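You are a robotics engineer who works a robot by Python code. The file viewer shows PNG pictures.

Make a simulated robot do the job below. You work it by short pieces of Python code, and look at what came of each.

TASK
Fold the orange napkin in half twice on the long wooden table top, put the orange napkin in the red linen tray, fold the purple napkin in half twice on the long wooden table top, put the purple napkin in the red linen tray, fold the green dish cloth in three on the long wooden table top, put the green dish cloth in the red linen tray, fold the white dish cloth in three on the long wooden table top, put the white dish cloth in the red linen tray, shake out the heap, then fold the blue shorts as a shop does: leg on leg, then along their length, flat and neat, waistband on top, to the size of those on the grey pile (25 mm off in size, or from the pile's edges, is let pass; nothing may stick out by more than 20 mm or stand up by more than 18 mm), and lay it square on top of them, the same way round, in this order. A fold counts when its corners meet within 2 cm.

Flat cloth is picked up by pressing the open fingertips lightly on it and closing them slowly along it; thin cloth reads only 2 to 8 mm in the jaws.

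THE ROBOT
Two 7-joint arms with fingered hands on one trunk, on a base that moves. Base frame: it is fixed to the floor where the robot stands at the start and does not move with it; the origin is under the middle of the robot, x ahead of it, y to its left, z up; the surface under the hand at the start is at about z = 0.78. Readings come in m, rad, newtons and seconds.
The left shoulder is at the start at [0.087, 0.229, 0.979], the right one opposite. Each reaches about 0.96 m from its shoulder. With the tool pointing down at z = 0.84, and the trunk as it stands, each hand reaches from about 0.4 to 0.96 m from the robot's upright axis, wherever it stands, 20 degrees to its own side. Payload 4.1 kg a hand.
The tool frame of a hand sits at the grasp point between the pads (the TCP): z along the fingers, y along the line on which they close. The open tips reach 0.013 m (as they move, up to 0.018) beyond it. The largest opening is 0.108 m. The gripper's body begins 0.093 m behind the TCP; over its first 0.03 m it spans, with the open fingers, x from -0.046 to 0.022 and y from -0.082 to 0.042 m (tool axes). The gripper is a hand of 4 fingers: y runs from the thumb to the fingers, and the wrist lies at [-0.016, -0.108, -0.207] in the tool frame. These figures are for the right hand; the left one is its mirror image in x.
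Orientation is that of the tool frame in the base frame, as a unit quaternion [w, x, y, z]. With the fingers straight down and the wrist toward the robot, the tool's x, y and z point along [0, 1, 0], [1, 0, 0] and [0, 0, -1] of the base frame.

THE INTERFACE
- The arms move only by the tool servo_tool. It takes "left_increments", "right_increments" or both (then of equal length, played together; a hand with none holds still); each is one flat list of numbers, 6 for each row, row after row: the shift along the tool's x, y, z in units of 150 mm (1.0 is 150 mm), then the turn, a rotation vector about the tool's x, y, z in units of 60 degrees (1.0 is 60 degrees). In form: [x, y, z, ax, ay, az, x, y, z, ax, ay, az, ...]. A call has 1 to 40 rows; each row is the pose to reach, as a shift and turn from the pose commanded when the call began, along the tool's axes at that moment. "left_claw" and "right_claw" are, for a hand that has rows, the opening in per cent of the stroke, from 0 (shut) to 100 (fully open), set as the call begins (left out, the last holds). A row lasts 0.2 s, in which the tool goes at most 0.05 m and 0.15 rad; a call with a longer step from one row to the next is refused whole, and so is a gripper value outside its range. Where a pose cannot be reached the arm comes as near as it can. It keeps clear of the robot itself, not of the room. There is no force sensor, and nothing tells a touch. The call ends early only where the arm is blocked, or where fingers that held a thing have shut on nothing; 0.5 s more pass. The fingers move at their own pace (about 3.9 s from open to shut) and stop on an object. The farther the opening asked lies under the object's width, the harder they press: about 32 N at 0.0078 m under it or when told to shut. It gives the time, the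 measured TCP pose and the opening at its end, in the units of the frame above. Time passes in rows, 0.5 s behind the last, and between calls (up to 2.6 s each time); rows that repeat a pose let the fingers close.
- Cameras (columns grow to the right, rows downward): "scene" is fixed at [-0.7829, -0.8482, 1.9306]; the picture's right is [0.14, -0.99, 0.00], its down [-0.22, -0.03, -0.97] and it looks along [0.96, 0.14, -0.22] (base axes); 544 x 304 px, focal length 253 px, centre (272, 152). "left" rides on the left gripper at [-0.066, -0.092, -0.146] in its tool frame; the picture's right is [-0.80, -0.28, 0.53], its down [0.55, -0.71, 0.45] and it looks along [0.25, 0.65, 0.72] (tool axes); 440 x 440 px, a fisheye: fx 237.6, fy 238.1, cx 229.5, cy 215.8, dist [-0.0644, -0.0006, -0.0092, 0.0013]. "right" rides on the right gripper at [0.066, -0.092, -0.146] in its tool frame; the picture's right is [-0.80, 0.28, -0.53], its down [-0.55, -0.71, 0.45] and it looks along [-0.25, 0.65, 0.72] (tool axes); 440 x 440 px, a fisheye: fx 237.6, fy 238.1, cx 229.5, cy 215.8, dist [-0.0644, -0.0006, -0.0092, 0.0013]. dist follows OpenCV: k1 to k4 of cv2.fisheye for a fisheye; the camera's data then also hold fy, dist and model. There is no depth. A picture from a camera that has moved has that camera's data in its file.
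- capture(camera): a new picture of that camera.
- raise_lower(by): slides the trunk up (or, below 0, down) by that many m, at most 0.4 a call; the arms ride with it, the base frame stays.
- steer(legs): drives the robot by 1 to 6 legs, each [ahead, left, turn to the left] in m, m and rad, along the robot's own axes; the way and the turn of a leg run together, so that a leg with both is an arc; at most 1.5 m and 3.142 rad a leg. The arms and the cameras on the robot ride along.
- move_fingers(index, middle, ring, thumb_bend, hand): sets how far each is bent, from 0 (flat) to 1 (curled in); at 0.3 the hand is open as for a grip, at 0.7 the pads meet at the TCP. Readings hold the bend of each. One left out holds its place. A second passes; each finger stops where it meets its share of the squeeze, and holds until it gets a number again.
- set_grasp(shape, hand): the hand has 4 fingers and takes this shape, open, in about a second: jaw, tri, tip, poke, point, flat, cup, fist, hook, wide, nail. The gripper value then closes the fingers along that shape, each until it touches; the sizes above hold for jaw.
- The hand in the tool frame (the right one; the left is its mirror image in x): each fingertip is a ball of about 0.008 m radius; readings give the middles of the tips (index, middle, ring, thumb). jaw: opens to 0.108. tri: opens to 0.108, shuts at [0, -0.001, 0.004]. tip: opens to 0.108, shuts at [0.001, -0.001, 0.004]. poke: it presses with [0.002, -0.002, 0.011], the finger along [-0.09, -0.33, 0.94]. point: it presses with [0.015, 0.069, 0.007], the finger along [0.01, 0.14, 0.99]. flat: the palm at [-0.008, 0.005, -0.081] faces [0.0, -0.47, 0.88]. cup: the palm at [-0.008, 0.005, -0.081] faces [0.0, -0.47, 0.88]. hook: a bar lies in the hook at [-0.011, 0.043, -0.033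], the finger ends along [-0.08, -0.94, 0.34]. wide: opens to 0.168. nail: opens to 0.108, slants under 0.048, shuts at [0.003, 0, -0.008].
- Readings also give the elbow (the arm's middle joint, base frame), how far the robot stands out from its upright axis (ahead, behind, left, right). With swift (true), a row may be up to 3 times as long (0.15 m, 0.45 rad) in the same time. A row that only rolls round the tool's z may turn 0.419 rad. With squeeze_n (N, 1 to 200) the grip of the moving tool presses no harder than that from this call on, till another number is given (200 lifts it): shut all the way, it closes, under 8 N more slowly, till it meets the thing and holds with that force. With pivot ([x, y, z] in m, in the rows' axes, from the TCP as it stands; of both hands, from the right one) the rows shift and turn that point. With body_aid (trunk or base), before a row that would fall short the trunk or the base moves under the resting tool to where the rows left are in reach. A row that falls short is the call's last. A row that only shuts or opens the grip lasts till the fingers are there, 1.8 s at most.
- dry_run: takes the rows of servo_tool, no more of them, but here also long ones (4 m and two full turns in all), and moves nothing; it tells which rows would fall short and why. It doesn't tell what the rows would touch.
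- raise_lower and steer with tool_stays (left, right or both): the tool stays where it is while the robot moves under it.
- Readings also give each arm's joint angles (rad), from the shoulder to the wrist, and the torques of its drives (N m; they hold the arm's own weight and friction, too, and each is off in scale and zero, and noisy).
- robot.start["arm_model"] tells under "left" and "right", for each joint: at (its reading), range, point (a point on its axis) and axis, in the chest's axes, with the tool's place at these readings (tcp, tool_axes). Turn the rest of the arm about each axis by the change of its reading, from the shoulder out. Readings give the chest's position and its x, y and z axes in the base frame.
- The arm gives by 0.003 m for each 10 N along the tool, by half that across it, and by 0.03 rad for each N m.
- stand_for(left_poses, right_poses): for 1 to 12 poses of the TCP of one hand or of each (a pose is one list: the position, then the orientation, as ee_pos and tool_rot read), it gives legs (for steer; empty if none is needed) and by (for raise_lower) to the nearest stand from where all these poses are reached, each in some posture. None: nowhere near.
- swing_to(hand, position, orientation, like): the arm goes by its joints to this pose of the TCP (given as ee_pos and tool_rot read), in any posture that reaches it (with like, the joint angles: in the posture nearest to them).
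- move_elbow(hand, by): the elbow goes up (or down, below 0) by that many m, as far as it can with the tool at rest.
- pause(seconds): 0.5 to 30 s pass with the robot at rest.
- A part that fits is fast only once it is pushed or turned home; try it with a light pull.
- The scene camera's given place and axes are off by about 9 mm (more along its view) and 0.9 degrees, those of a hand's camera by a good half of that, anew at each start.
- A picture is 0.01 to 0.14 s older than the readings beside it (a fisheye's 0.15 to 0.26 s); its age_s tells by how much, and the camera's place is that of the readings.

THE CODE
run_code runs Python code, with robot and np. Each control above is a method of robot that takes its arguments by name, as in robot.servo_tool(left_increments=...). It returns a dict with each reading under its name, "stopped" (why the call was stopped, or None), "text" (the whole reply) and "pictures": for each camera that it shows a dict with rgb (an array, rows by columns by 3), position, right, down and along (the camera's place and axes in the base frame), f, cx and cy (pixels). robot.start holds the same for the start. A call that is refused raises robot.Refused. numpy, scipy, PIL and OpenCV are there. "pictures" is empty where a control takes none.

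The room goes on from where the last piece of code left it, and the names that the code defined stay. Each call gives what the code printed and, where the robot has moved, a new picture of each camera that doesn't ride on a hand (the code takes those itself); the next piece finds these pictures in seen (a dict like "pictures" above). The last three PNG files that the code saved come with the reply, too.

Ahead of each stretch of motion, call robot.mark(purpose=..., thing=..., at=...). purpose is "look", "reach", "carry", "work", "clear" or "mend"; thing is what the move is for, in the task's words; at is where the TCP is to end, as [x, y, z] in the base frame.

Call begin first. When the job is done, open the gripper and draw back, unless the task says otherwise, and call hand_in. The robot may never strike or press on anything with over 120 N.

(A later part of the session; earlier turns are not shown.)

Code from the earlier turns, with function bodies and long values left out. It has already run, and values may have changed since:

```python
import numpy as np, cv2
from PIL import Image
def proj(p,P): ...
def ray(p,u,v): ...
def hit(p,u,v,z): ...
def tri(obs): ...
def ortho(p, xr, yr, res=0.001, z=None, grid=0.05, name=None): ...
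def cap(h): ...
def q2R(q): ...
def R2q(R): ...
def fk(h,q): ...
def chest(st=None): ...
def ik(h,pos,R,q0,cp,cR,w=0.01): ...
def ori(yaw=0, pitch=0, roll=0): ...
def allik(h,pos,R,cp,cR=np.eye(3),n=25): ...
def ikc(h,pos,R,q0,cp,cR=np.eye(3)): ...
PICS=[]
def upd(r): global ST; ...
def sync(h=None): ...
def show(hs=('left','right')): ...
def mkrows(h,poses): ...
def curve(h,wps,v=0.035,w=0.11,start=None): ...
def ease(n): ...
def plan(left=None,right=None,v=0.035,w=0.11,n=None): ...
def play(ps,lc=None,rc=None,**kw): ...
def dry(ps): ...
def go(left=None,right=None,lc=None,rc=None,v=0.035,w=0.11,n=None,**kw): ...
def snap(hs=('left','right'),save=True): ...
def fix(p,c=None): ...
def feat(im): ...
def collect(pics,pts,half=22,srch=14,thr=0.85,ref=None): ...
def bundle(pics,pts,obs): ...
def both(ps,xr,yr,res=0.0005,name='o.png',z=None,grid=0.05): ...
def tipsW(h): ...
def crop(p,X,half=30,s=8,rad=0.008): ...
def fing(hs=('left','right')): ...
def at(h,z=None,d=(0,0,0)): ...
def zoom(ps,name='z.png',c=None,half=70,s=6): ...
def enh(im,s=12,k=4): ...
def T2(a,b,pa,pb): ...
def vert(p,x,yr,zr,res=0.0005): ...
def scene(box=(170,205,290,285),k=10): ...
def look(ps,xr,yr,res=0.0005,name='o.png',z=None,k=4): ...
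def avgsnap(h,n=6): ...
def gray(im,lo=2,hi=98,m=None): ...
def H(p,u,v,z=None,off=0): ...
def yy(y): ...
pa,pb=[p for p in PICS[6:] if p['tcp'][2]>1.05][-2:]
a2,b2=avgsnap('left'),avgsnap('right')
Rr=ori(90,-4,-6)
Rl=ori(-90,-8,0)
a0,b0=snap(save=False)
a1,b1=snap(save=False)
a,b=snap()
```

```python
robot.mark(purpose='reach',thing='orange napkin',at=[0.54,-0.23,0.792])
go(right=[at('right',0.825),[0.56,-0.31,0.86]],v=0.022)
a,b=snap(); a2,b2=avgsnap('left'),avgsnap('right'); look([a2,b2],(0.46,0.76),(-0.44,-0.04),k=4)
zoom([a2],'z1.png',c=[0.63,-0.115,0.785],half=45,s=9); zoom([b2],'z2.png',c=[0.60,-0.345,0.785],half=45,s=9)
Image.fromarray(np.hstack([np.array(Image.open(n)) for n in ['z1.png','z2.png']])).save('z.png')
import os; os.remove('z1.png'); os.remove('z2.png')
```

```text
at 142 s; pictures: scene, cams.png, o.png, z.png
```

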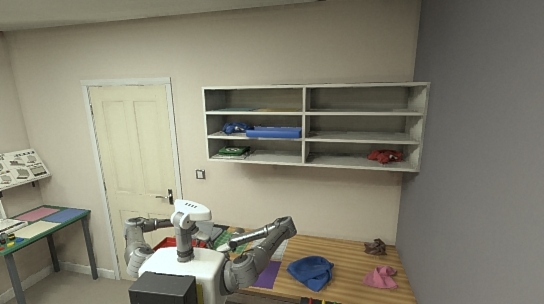

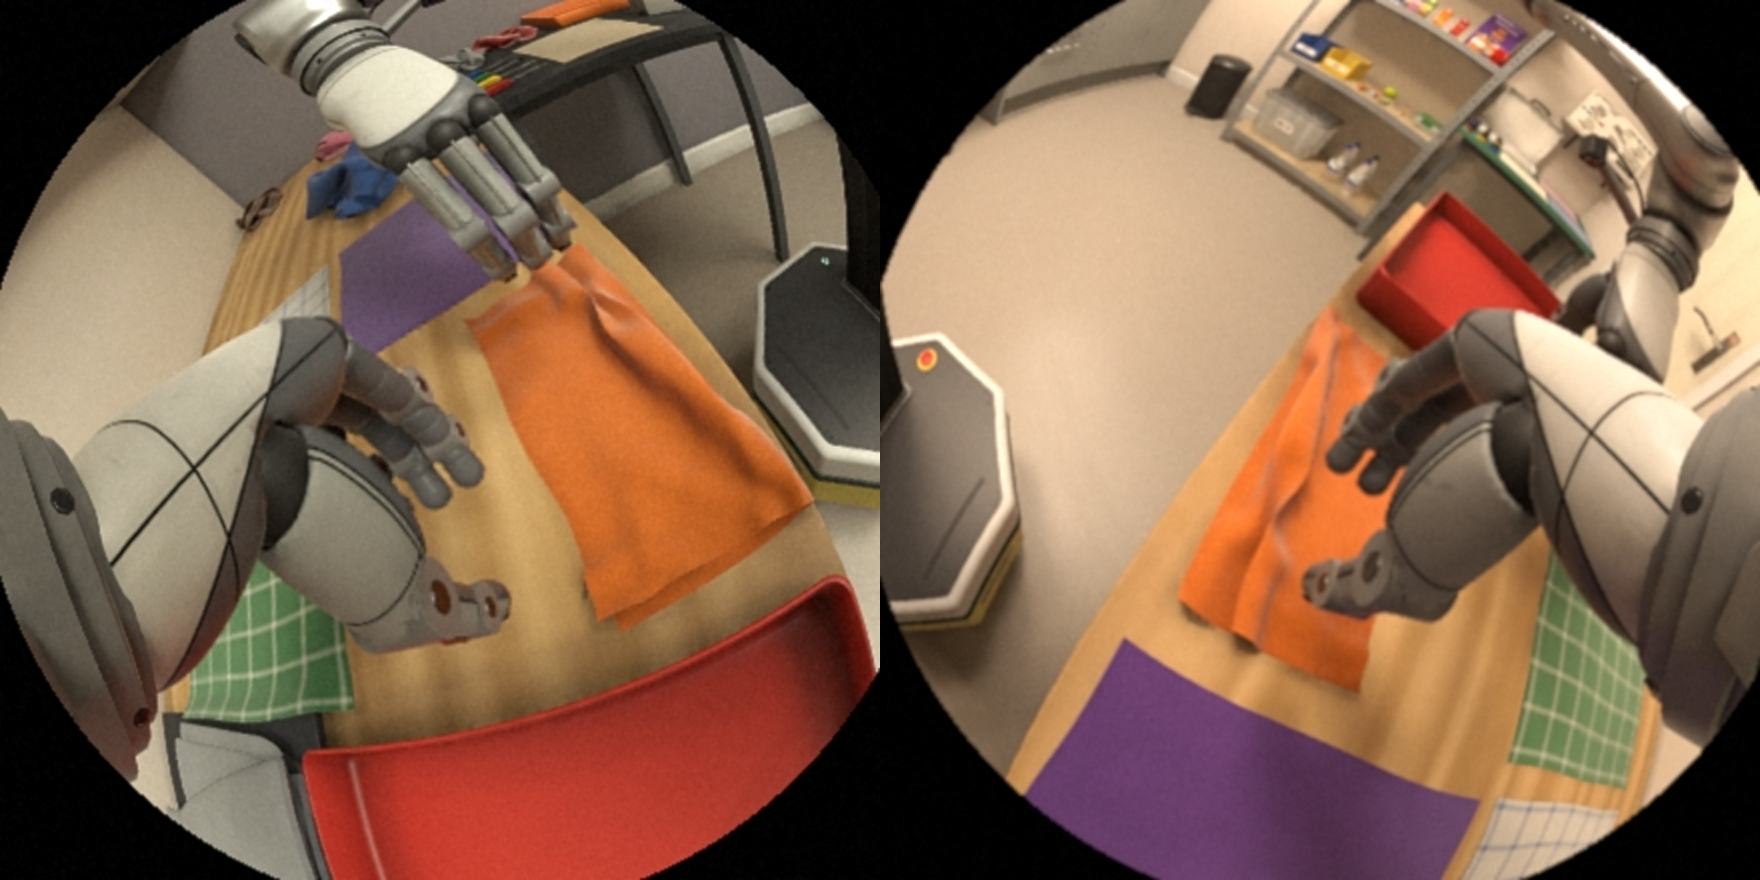

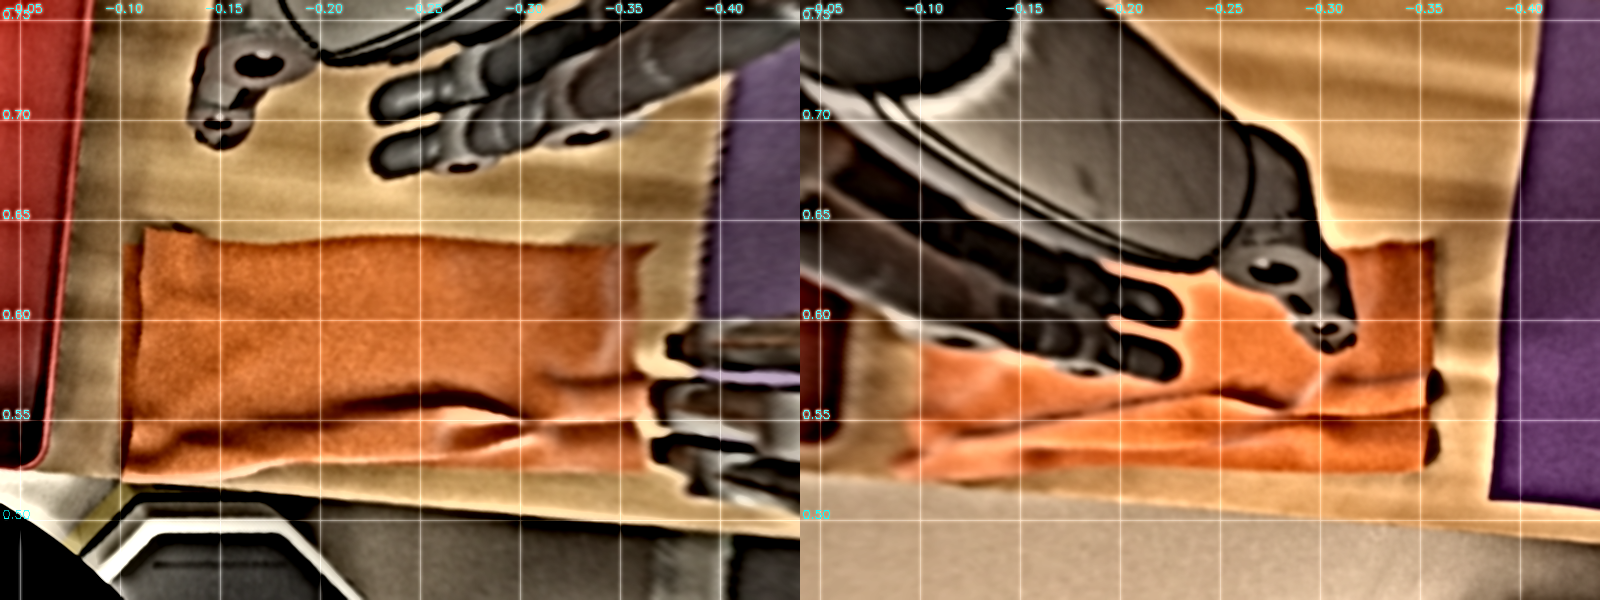

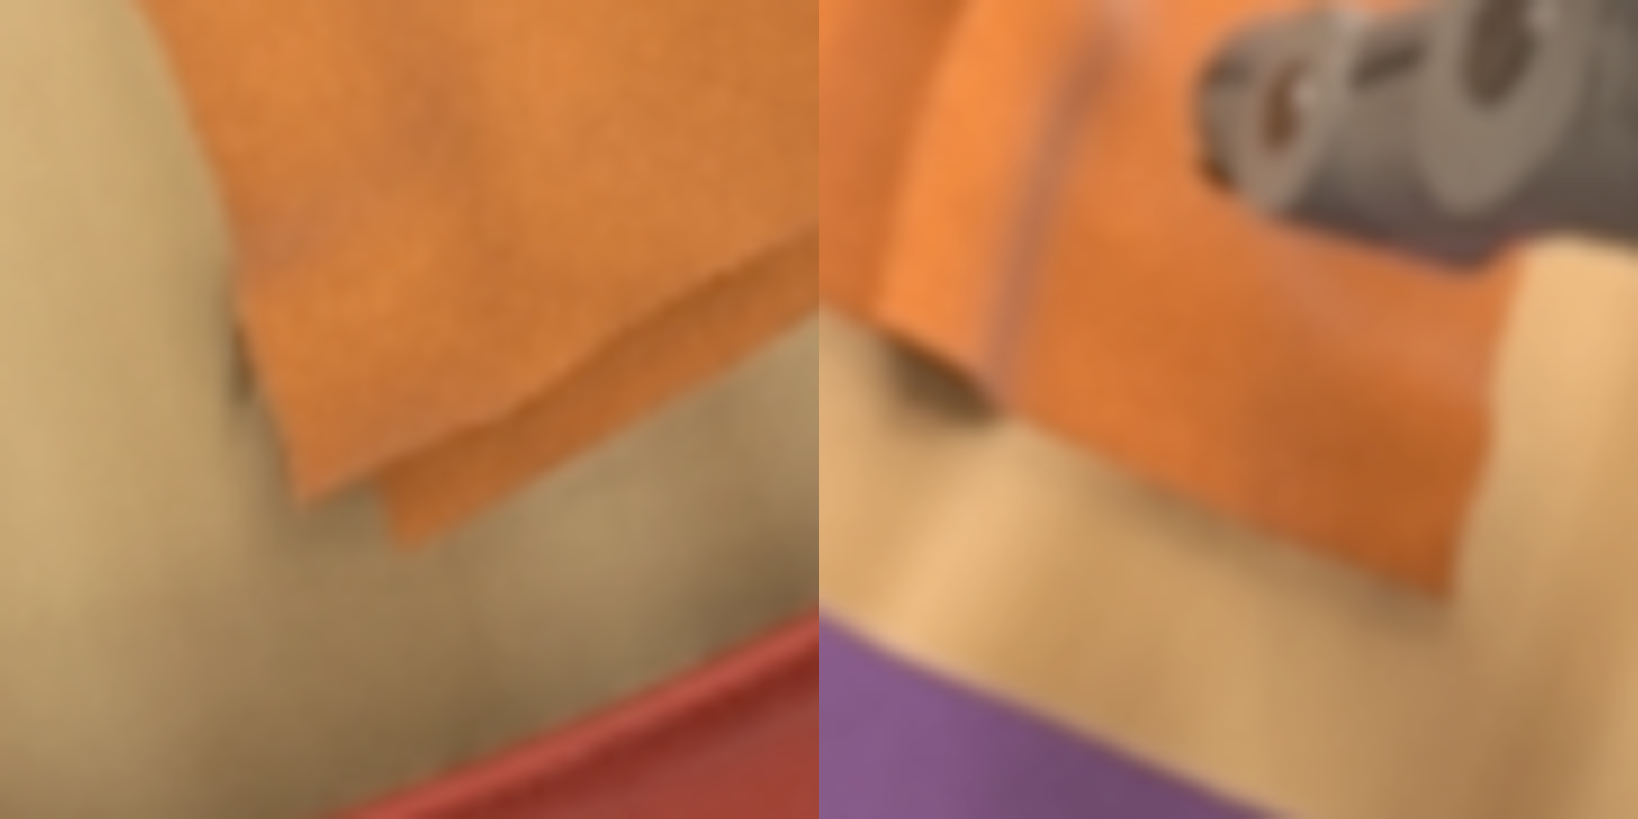

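```python
robot.mark(purpose='reach',thing='orange napkin',at=[0.543,-0.232,0.789])
ps=plan(left=[([0.640,-0.215,0.84],ori(-90,0.8)),[0.630,-0.232,0.812]],right=[([0.540,-0.25,0.84],ori(90,0.8)),[0.541,-0.232,0.812]],v=0.02); dry(ps)
play(ps,lc=40,rc=40); show()
a,b=snap(); look([a,b],(0.46,0.76),(-0.44,-0.04),k=3)
```

```text
every row is in reach
left fingertips at the last pose, as now bent (base frame): [[0.622, -0.26, 0.809], [0.64, -0.26, 0.809], [0.658, -0.261, 0.813], [0.632, -0.203, 0.809]]
right fingertips at the last pose, as now bent (base frame): [[0.532, -0.203, 0.809], [0.551, -0.203, 0.808], [0.569, -0.202, 0.812], [0.543, -0.26, 0.809]]
left pos [0.6296, -0.2315, 0.8125] err [-0.0004  0.0005  0.0005] [-0.004  0.006  0.002] w 0.0428 q [ 1.24  0.94 -1.45  1.76  1.88 -0.72 -0.74] el [0.419, 0.108, 1.148]
right pos [0.5407, -0.2312, 0.8127] err [-0.0003  0.0008  0.0007] [ 0.006 -0.     0.   ] w 0.0415 q [ 1.42  0.53 -1.68  1.87  1.23 -0.51  0.18] el [0.486, -0.657, 1.146]
at 143 s; pictures: scene, cams.png, o.png
```

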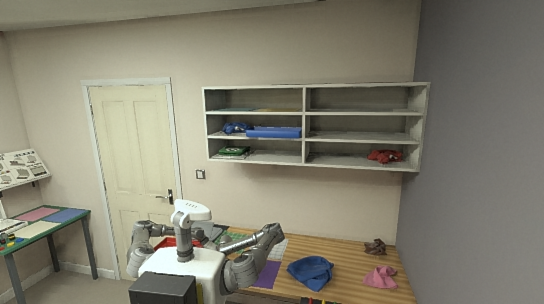

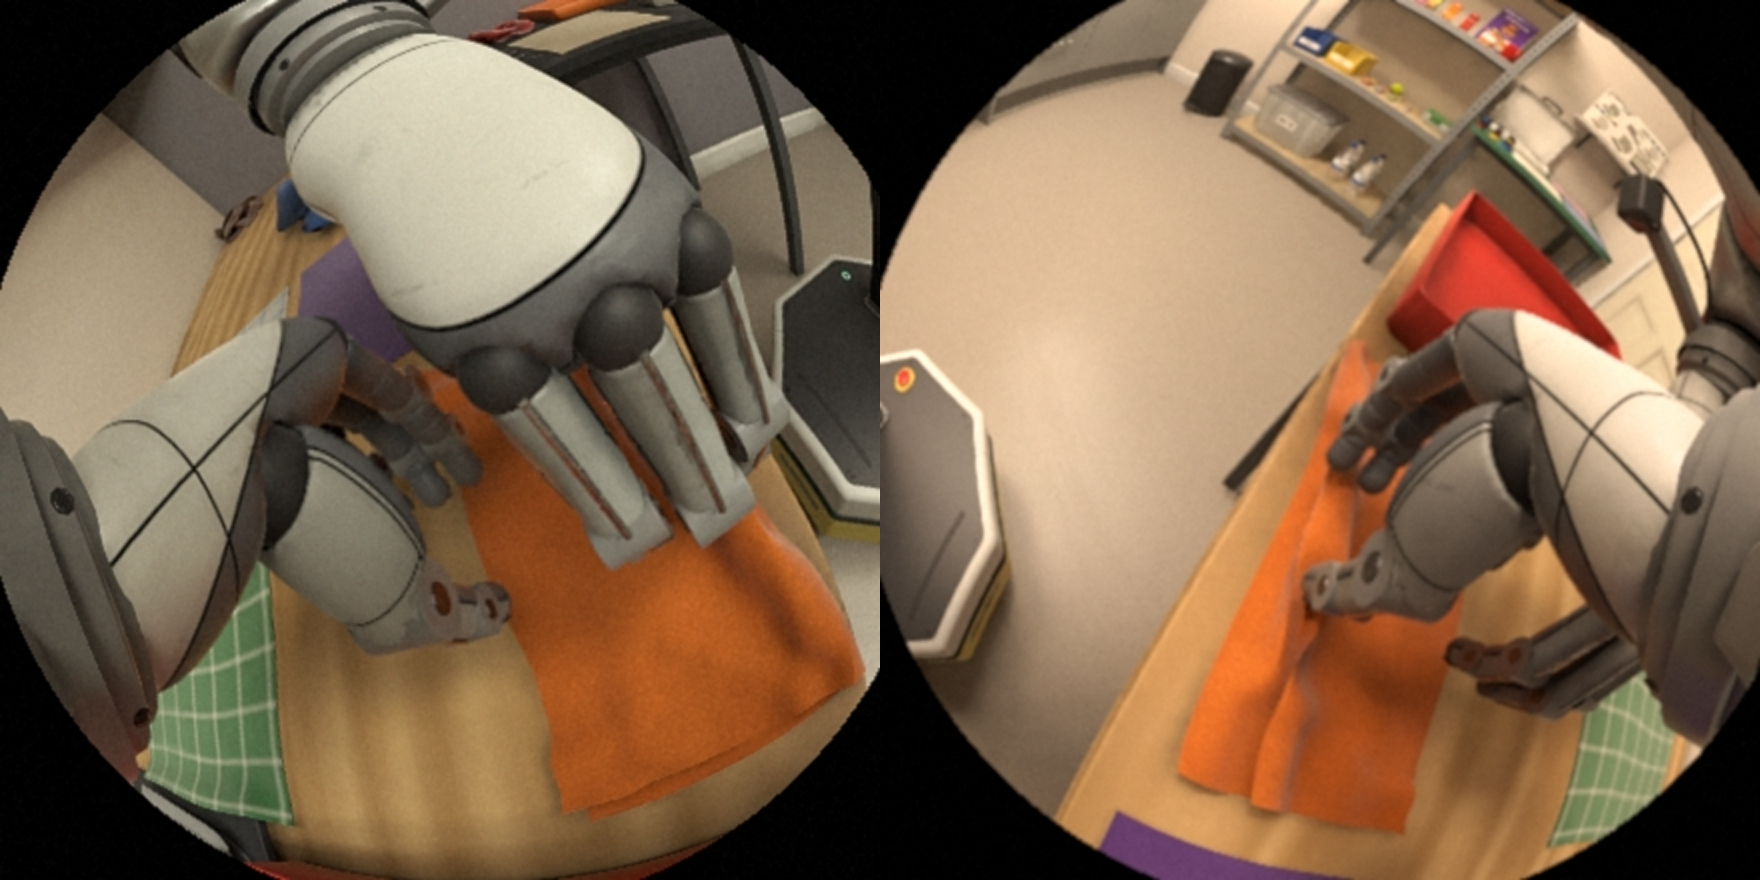

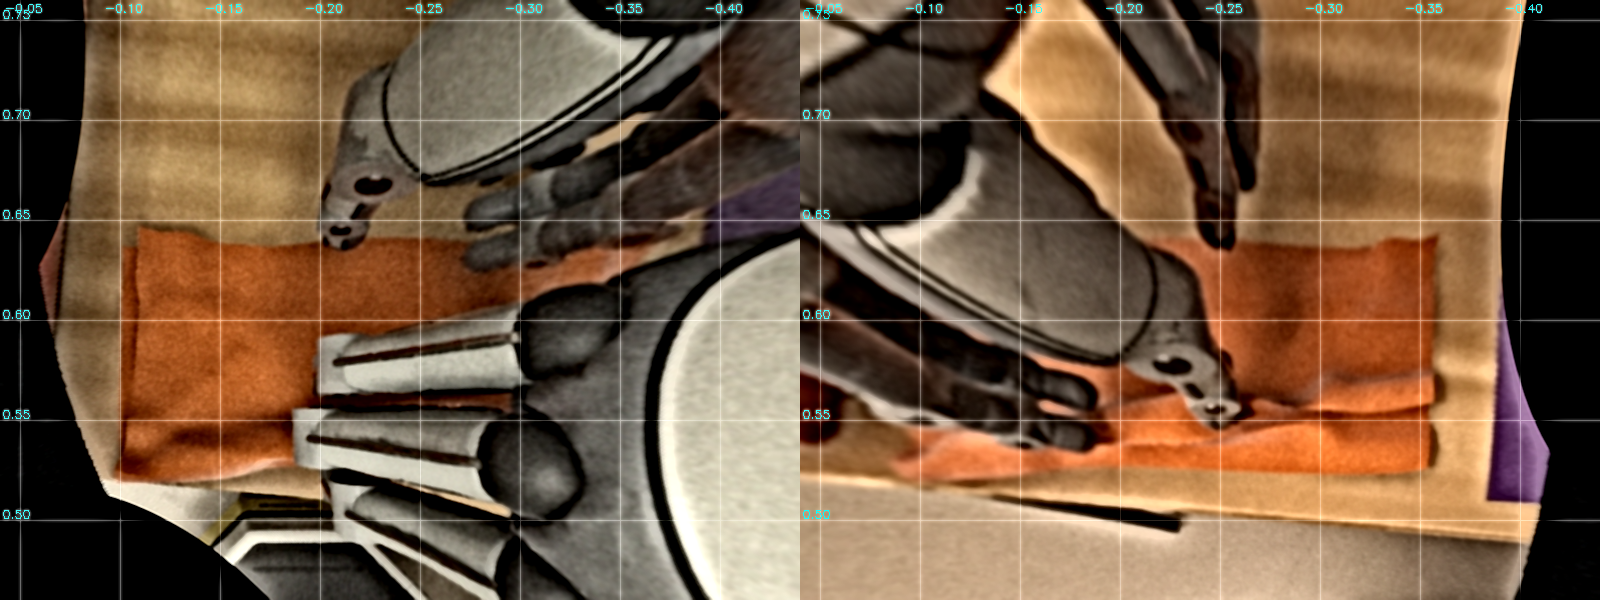

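```python
robot.mark(purpose='work',thing='orange napkin',at=[0.541,-0.232,0.789])
go(left=[[0.625,-0.232,0.7885]],right=[[0.541,-0.233,0.789]],v=0.012); show()
a0,b0=snap(save=False); look([a0,b0],(0.46,0.70),(-0.44,-0.04),k=3,name='o0.png')
go(left=[at('left')],right=[at('right')],n=8,lc=0,rc=0,squeeze_n=20); show(); fing()
a,b=snap(); look([a,b],(0.46,0.70),(-0.44,-0.04),k=3)
```

```text
left pos [0.6257, -0.2325, 0.7935] err [ 0.0007 -0.0005  0.005 ] [0.002 0.    0.002] w 0.0439 q [ 1.21  0.92 -1.46  1.75  1.85 -0.7  -0.74] el [0.419, 0.106, 1.136]
right pos [0.5406, -0.2324, 0.7939] err [-0.0004  0.0006  0.0049] [ 0.004 -0.004 -0.   ] w 0.0425 q [ 1.38  0.51 -1.7   1.84  1.21 -0.5   0.17] el [0.484, -0.655, 1.132]
left pos [0.6252, -0.2325, 0.7938] err [ 0.0002 -0.0005  0.0053] [-0.004  0.     0.002] w 0.0 q [ 1.21  0.92 -1.46  1.75  1.85 -0.7  -0.74] el [0.418, 0.107, 1.135]
right pos [0.5412, -0.2324, 0.7932] err [0.0002 0.0006 0.0042] [ 0.006 -0.002 -0.   ] w 0.0 q [ 1.38  0.51 -1.7   1.84  1.21 -0.5   0.16] el [0.4839, -0.655, 1.131]
left w 0.0 bend [0.7, 0.71, 0.72, 0.68] tips [[-0.0078, 0.003, 0.005], [0.0094, 0.0025, 0.0037], [0.0264, 0.0005, 0.0008], [-0.0012, -0.011, 0.0029]] tq [18.12, 6.08, 6.68, 1.52, -0.57, 0.19, 0.01]
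right w 0.0 bend [0.71, 0.72, 0.72, 0.64] tips [[0.0088, -0.0006, 0.0032], [-0.0114, -0.0004, 0.0044], [-0.0281, 0.0017, 0.0009], [-0.0004, -0.0149, 0.0015]] tq [22.33, 3.54, 7.42, 5.61, -0.65, 0.01, -0.02]
at 149 s; pictures: scene, o0.png, cams.png, o.png
```

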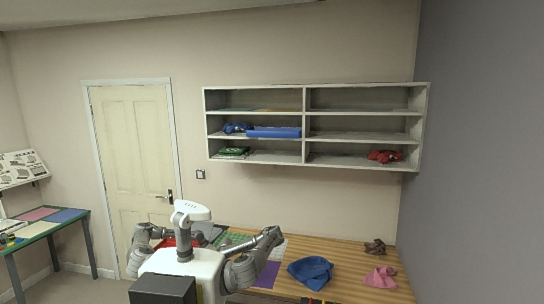

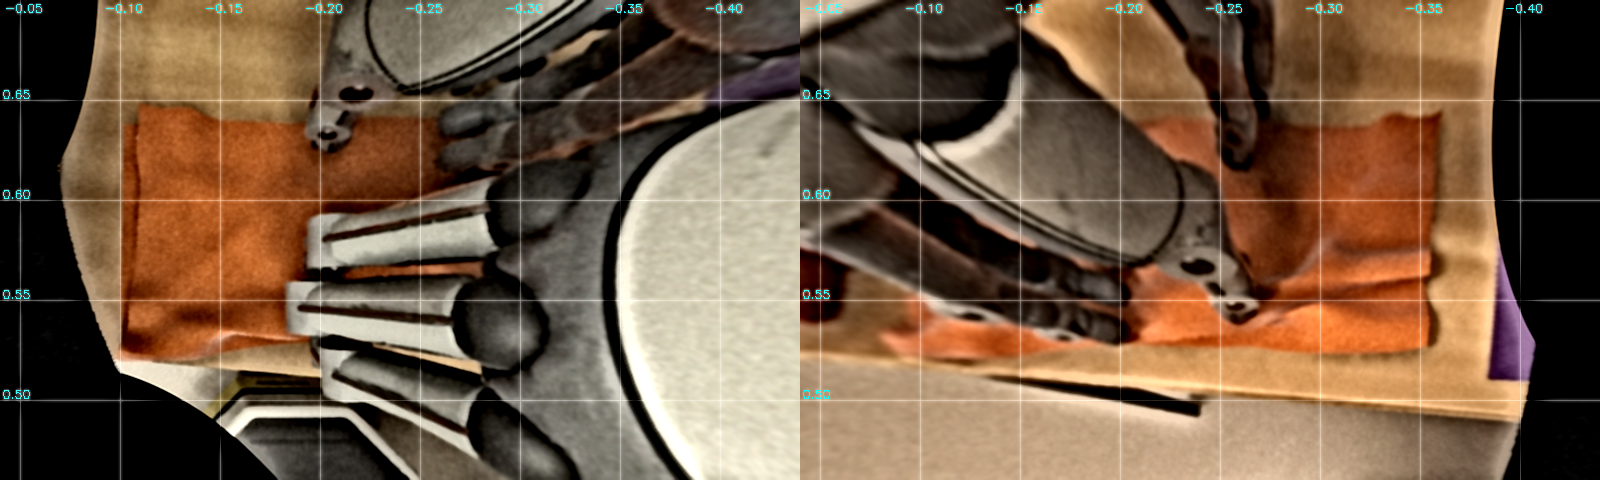

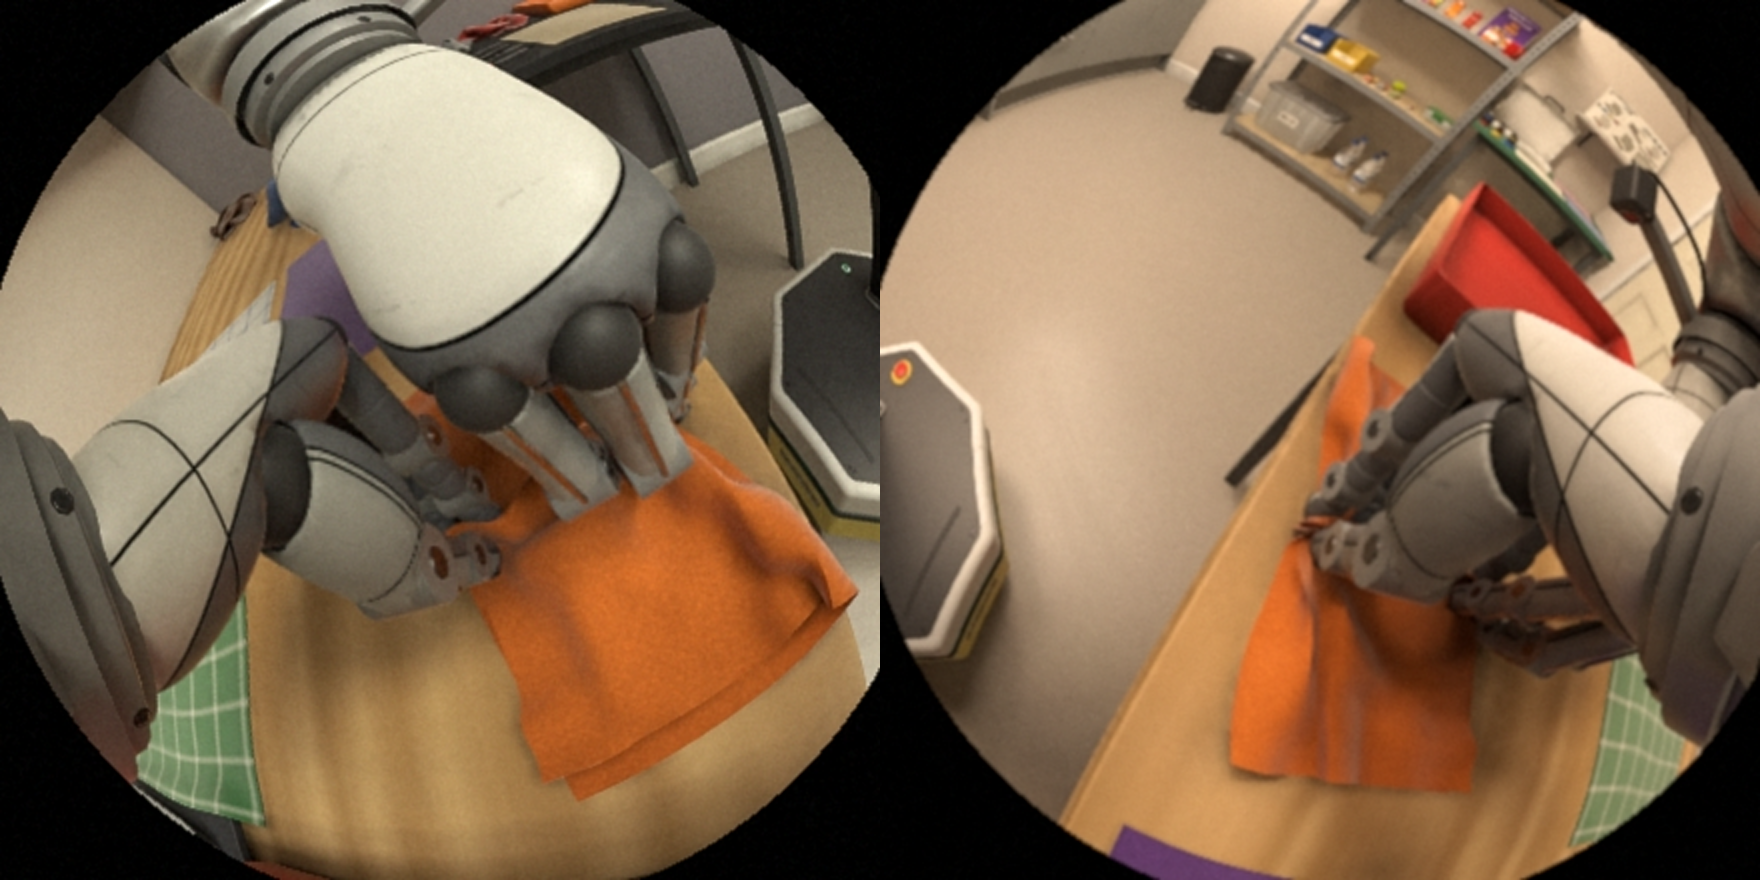

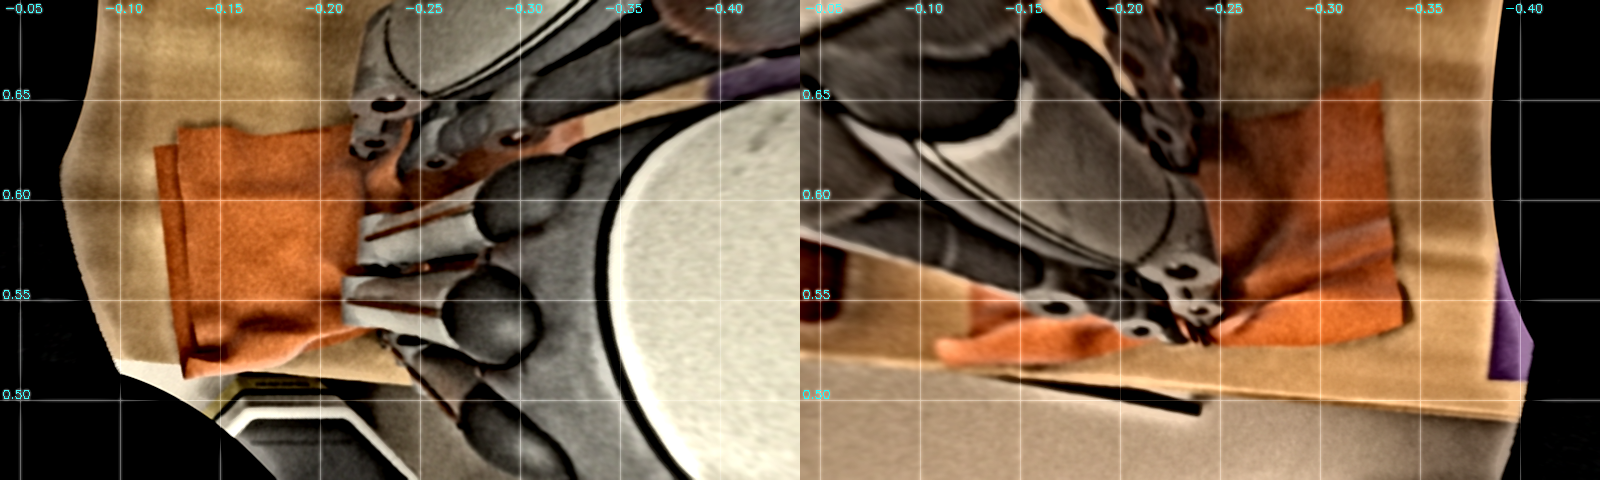

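```python
def pair(pts,dx=0.084,dy=0.0,pl=None):
    L=[([x+dx,y+dy,z],ori(-90,0.8-p)) for x,y,z,p in pts]; R=[([x,y,z],ori(90,0.8+p)) for x,y,z,p in pts]; return dict(left=L,right=R)
ps=plan(**pair([(0.542,-0.232,0.82,0),(0.56,-0.225,0.88,0),(0.58,-0.21,0.93,0)]),v=0.022); dry(ps); play(ps); show(); fing()
a,b=snap(); scene((170,215,270,285),10)
```

```text
every row is in reach
left fingertips at the last pose, as now bent (base frame): [[0.656, -0.213, 0.925], [0.673, -0.213, 0.926], [0.691, -0.211, 0.93], [0.663, -0.199, 0.927]]
right fingertips at the last pose, as now bent (base frame): [[0.571, -0.211, 0.928], [0.591, -0.211, 0.927], [0.608, -0.209, 0.931], [0.58, -0.225, 0.928]]
left pos [0.6647, -0.2097, 0.9308] err [0.0007 0.0003 0.0008] [-0.006  0.006  0.002] w 0.0 q [ 1.38  1.01 -1.33  1.7   2.07 -0.94 -0.78] el [0.416, 0.115, 1.204]
right pos [0.5799, -0.2102, 0.9309] err [-0.0001 -0.0002  0.0009] [0.    0.002 0.   ] w 0.0 q [ 1.63  0.55 -1.56  1.8   1.65 -0.62 -0.03] el [0.489, -0.638, 1.232]
left w 0.0 bend [0.7, 0.71, 0.72, 0.68] tips [[-0.0081, 0.0034, 0.0049], [0.0094, 0.0025, 0.0037], [0.0264, 0.0005, 0.0008], [-0.0012, -0.011, 0.0029]] tq [24.59, 7.82, 10.28, -0.9, -0.7, 0.85, 0.1]
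right w 0.0 bend [0.71, 0.72, 0.72, 0.66] tips [[0.0093, -0.0002, 0.0038], [-0.0113, 0.0001, 0.0039], [-0.0281, 0.0017, 0.0009], [0.0, -0.0133, 0.0029]] tq [27.41, 5.92, 10.15, 3.72, -1.15, 0.61, 0.13]
at 152 s; pictures: scene, cams.png, s.png
```

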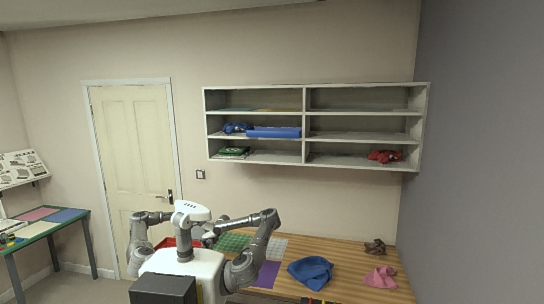

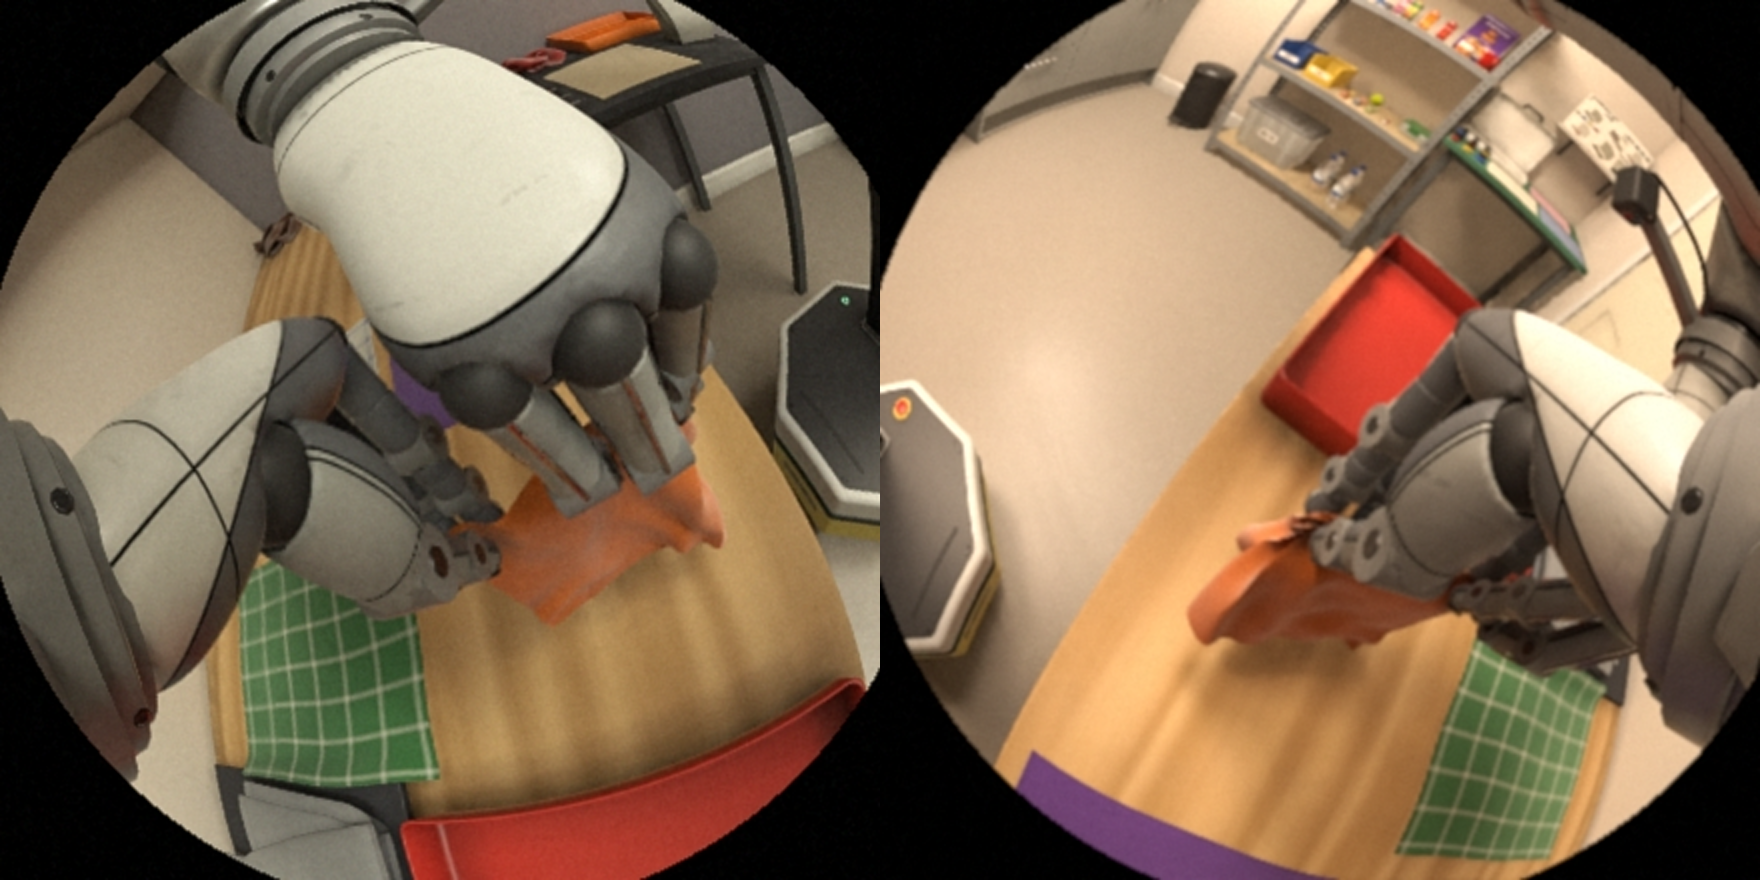

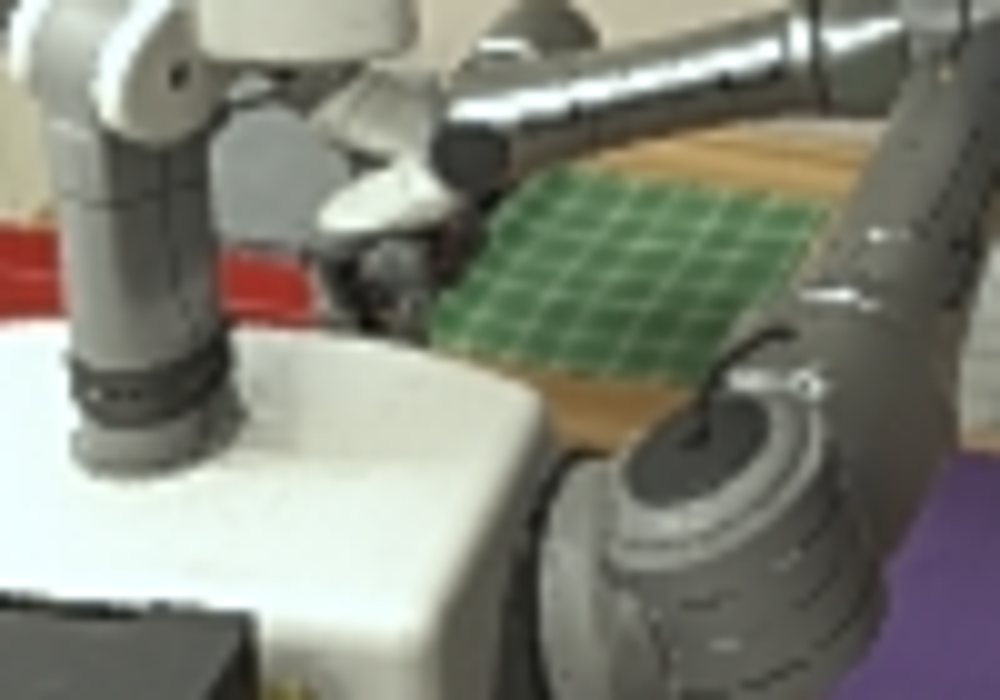

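```python
ps=plan(**pair([(0.58,-0.225,0.905,3),(0.58,-0.275,0.858,12),(0.58,-0.325,0.82,22),(0.58,-0.345,0.804,26)]),v=0.018,w=0.06); dry(ps); play(ps); show()
a,b=snap(); look([a,b],(0.50,0.76),(-0.46,-0.14),k=3,res=0.0004)
```

```text
every row is in reach
left fingertips at the last pose, as now bent (base frame): [[0.655, -0.346, 0.799], [0.673, -0.346, 0.8], [0.691, -0.346, 0.804], [0.663, -0.334, 0.806]]
right fingertips at the last pose, as now bent (base frame): [[0.571, -0.342, 0.8], [0.591, -0.342, 0.8], [0.608, -0.343, 0.805], [0.58, -0.354, 0.795]]
left pos [0.6639, -0.3457, 0.8047] err [-0.0001 -0.0007  0.0007] [-0.     0.007  0.006] w 0.0 q [ 1.5   0.47 -1.66  1.45  1.68 -0.98 -0.34] el [0.492, -0.076, 1.172]
right pos [0.5797, -0.3467, 0.8047] err [-0.0003 -0.0017  0.0007] [ 0.005  0.    -0.002] w 0.0 q [ 0.96  0.82 -1.21  1.82  2.01 -0.5  -0.95] el [0.397, -0.801, 1.046]
at 156 s; pictures: scene, cams.png, o.png
```

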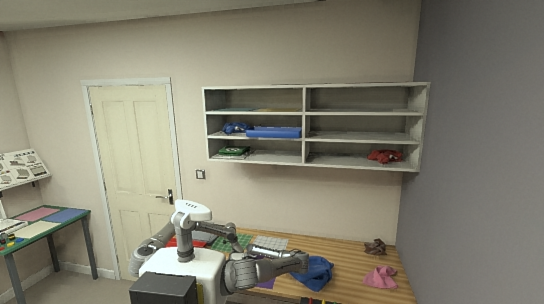

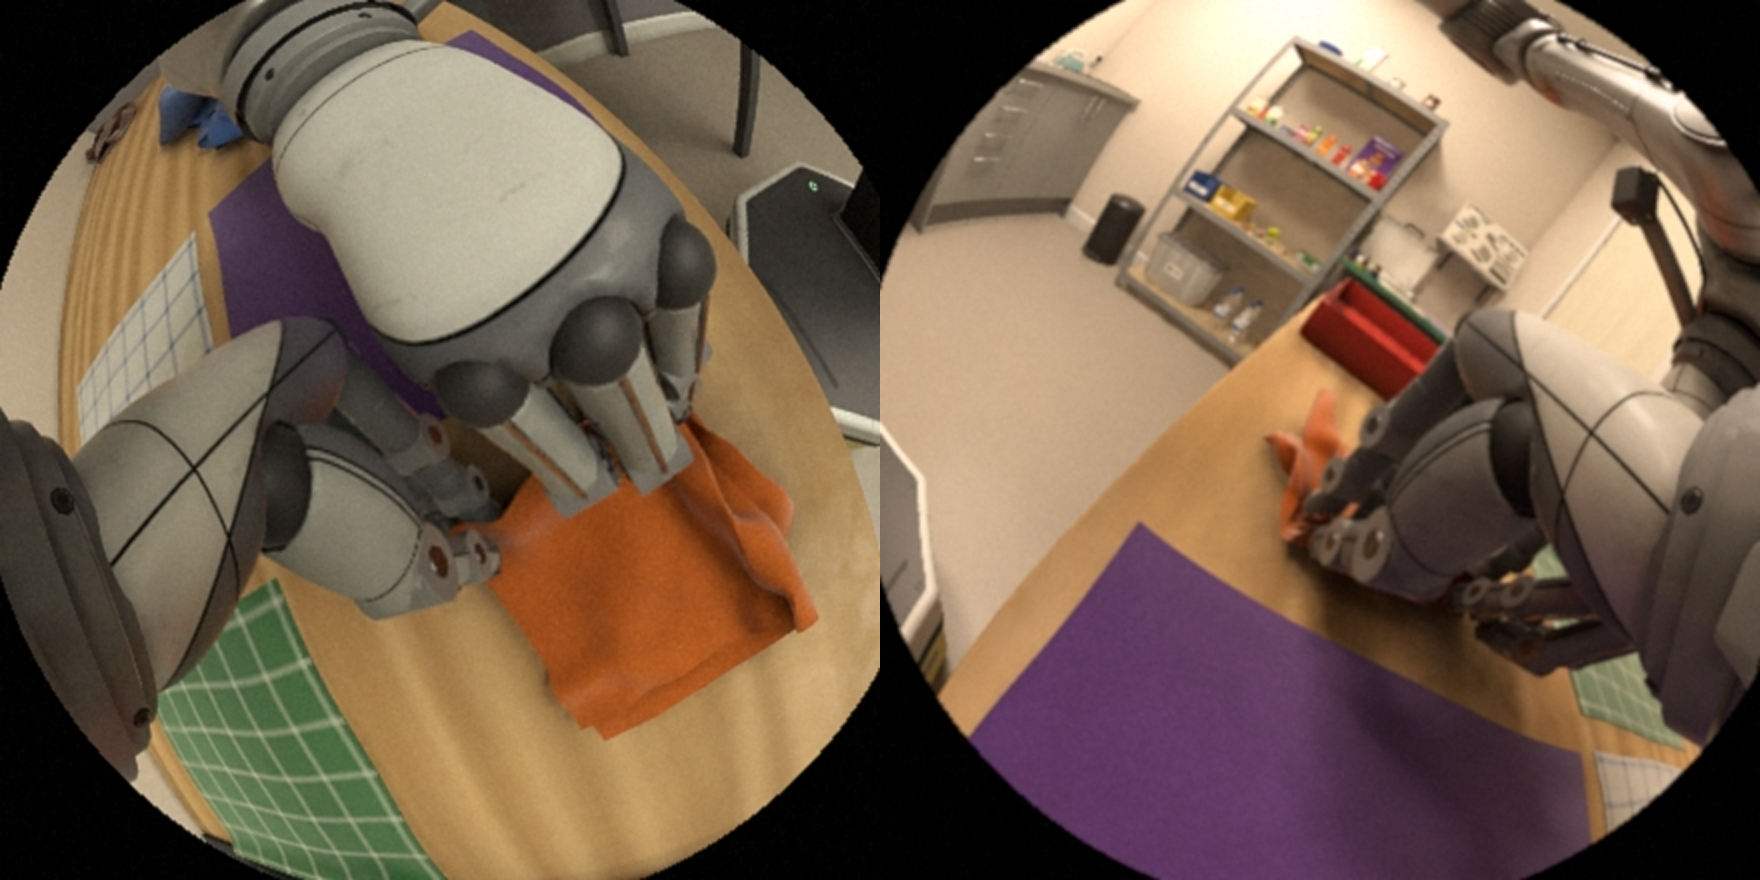

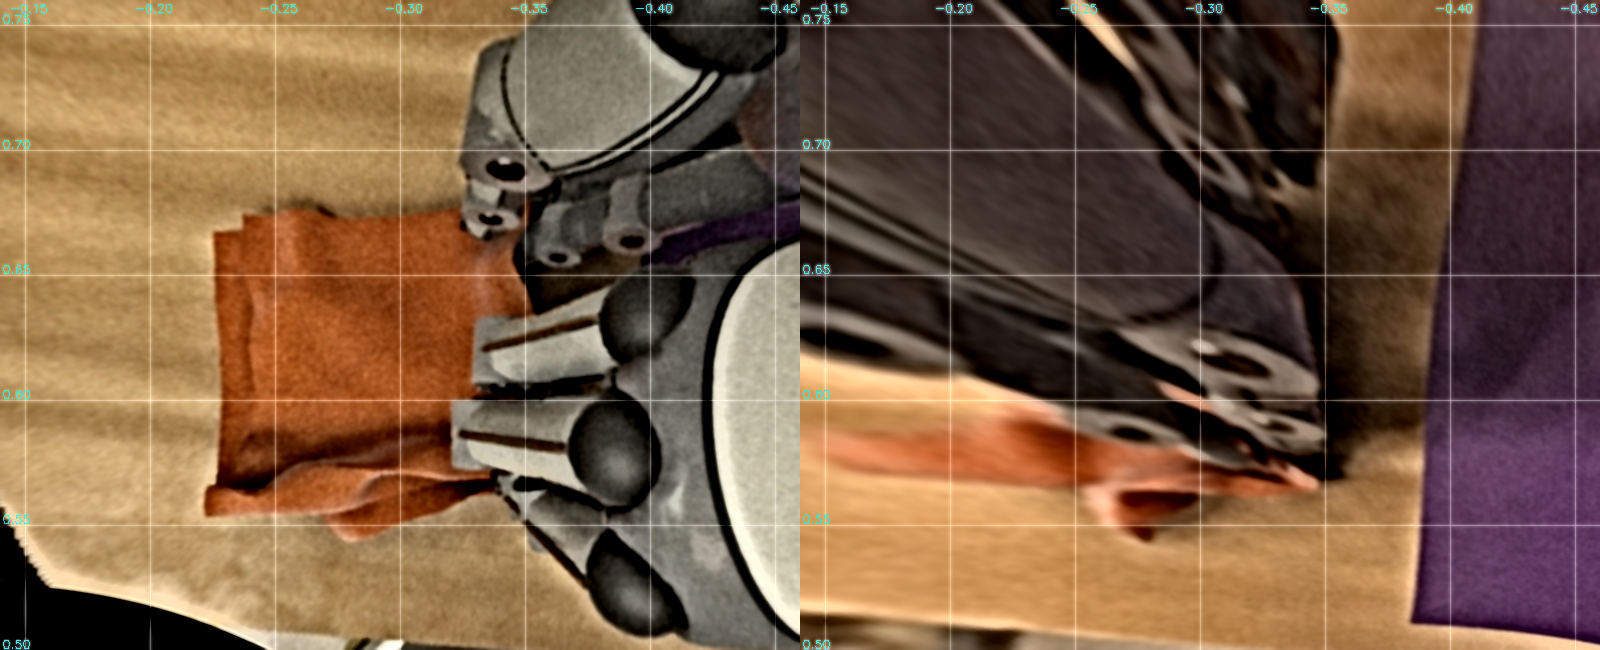

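```python
a2,b2=avgsnap('left'),avgsnap('right')
def zoom2(items,name='z.png',s=9,half=45,k=3):
    ims=[]
    for p,c in items:
        uv=proj(fix(p),np.array(c)); im=cv2.getRectSubPix(p['rgb'],(2*half+1,2*half+1),(float(uv[0]),float(uv[1])))
        im=cv2.resize(im,None,fx=s,fy=s,interpolation=cv2.INTER_CUBIC); ims.append(enh(np.clip((im/255.)**0.8*255,0,255).astype(np.uint8),s=25,k=k/2))
    Image.fromarray(np.hstack(ims)).save(name)
zoom2([(a2,[0.57,-0.27,0.79]),(b2,[0.56,-0.29,0.79])],half=55,s=8)
```

```text
at 156 s; pictures: z.png
```

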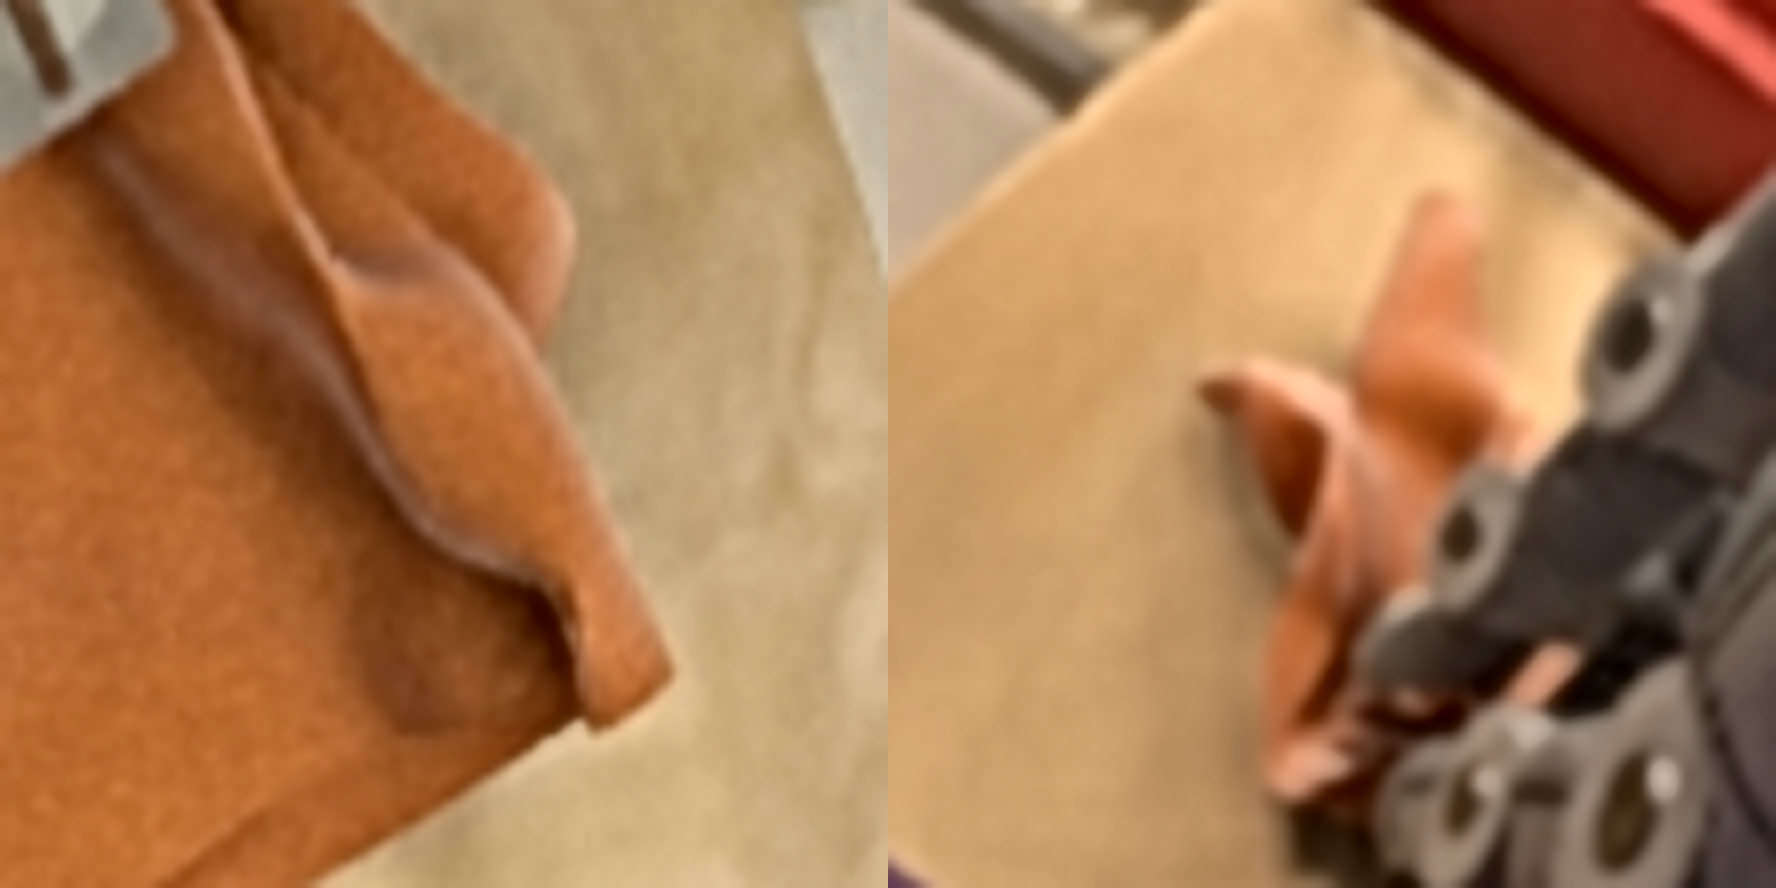

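```python
robot.mark(purpose='mend',thing='orange napkin',at=[0.58,-0.185,0.804])
ps=plan(**pair([(0.58,-0.335,0.86,14),(0.58,-0.345,0.935,0)]),v=0.025,w=0.07); play(ps); show()
a,b=snap(); zoom2([(a,[0.62,-0.345,0.85]),(b,[0.62,-0.345,0.85])],half=70,s=6)
```

```text
left pos [0.6644, -0.3441, 0.9352] err [0.0004 0.0009 0.0002] [0.004 0.006 0.004] w 0.0 q [ 1.47  0.77 -1.38  1.66  1.93 -0.85 -0.53] el [0.465, 0.031, 1.205]
right pos [0.5794, -0.3463, 0.9353] err [-0.0006 -0.0013  0.0003] [0.    0.004 0.   ] w 0.0 q [ 1.57  0.87 -1.56  2.    1.76 -0.64 -0.23] el [0.451, -0.755, 1.244]
at 159 s; pictures: scene, cams.png, z.png
```

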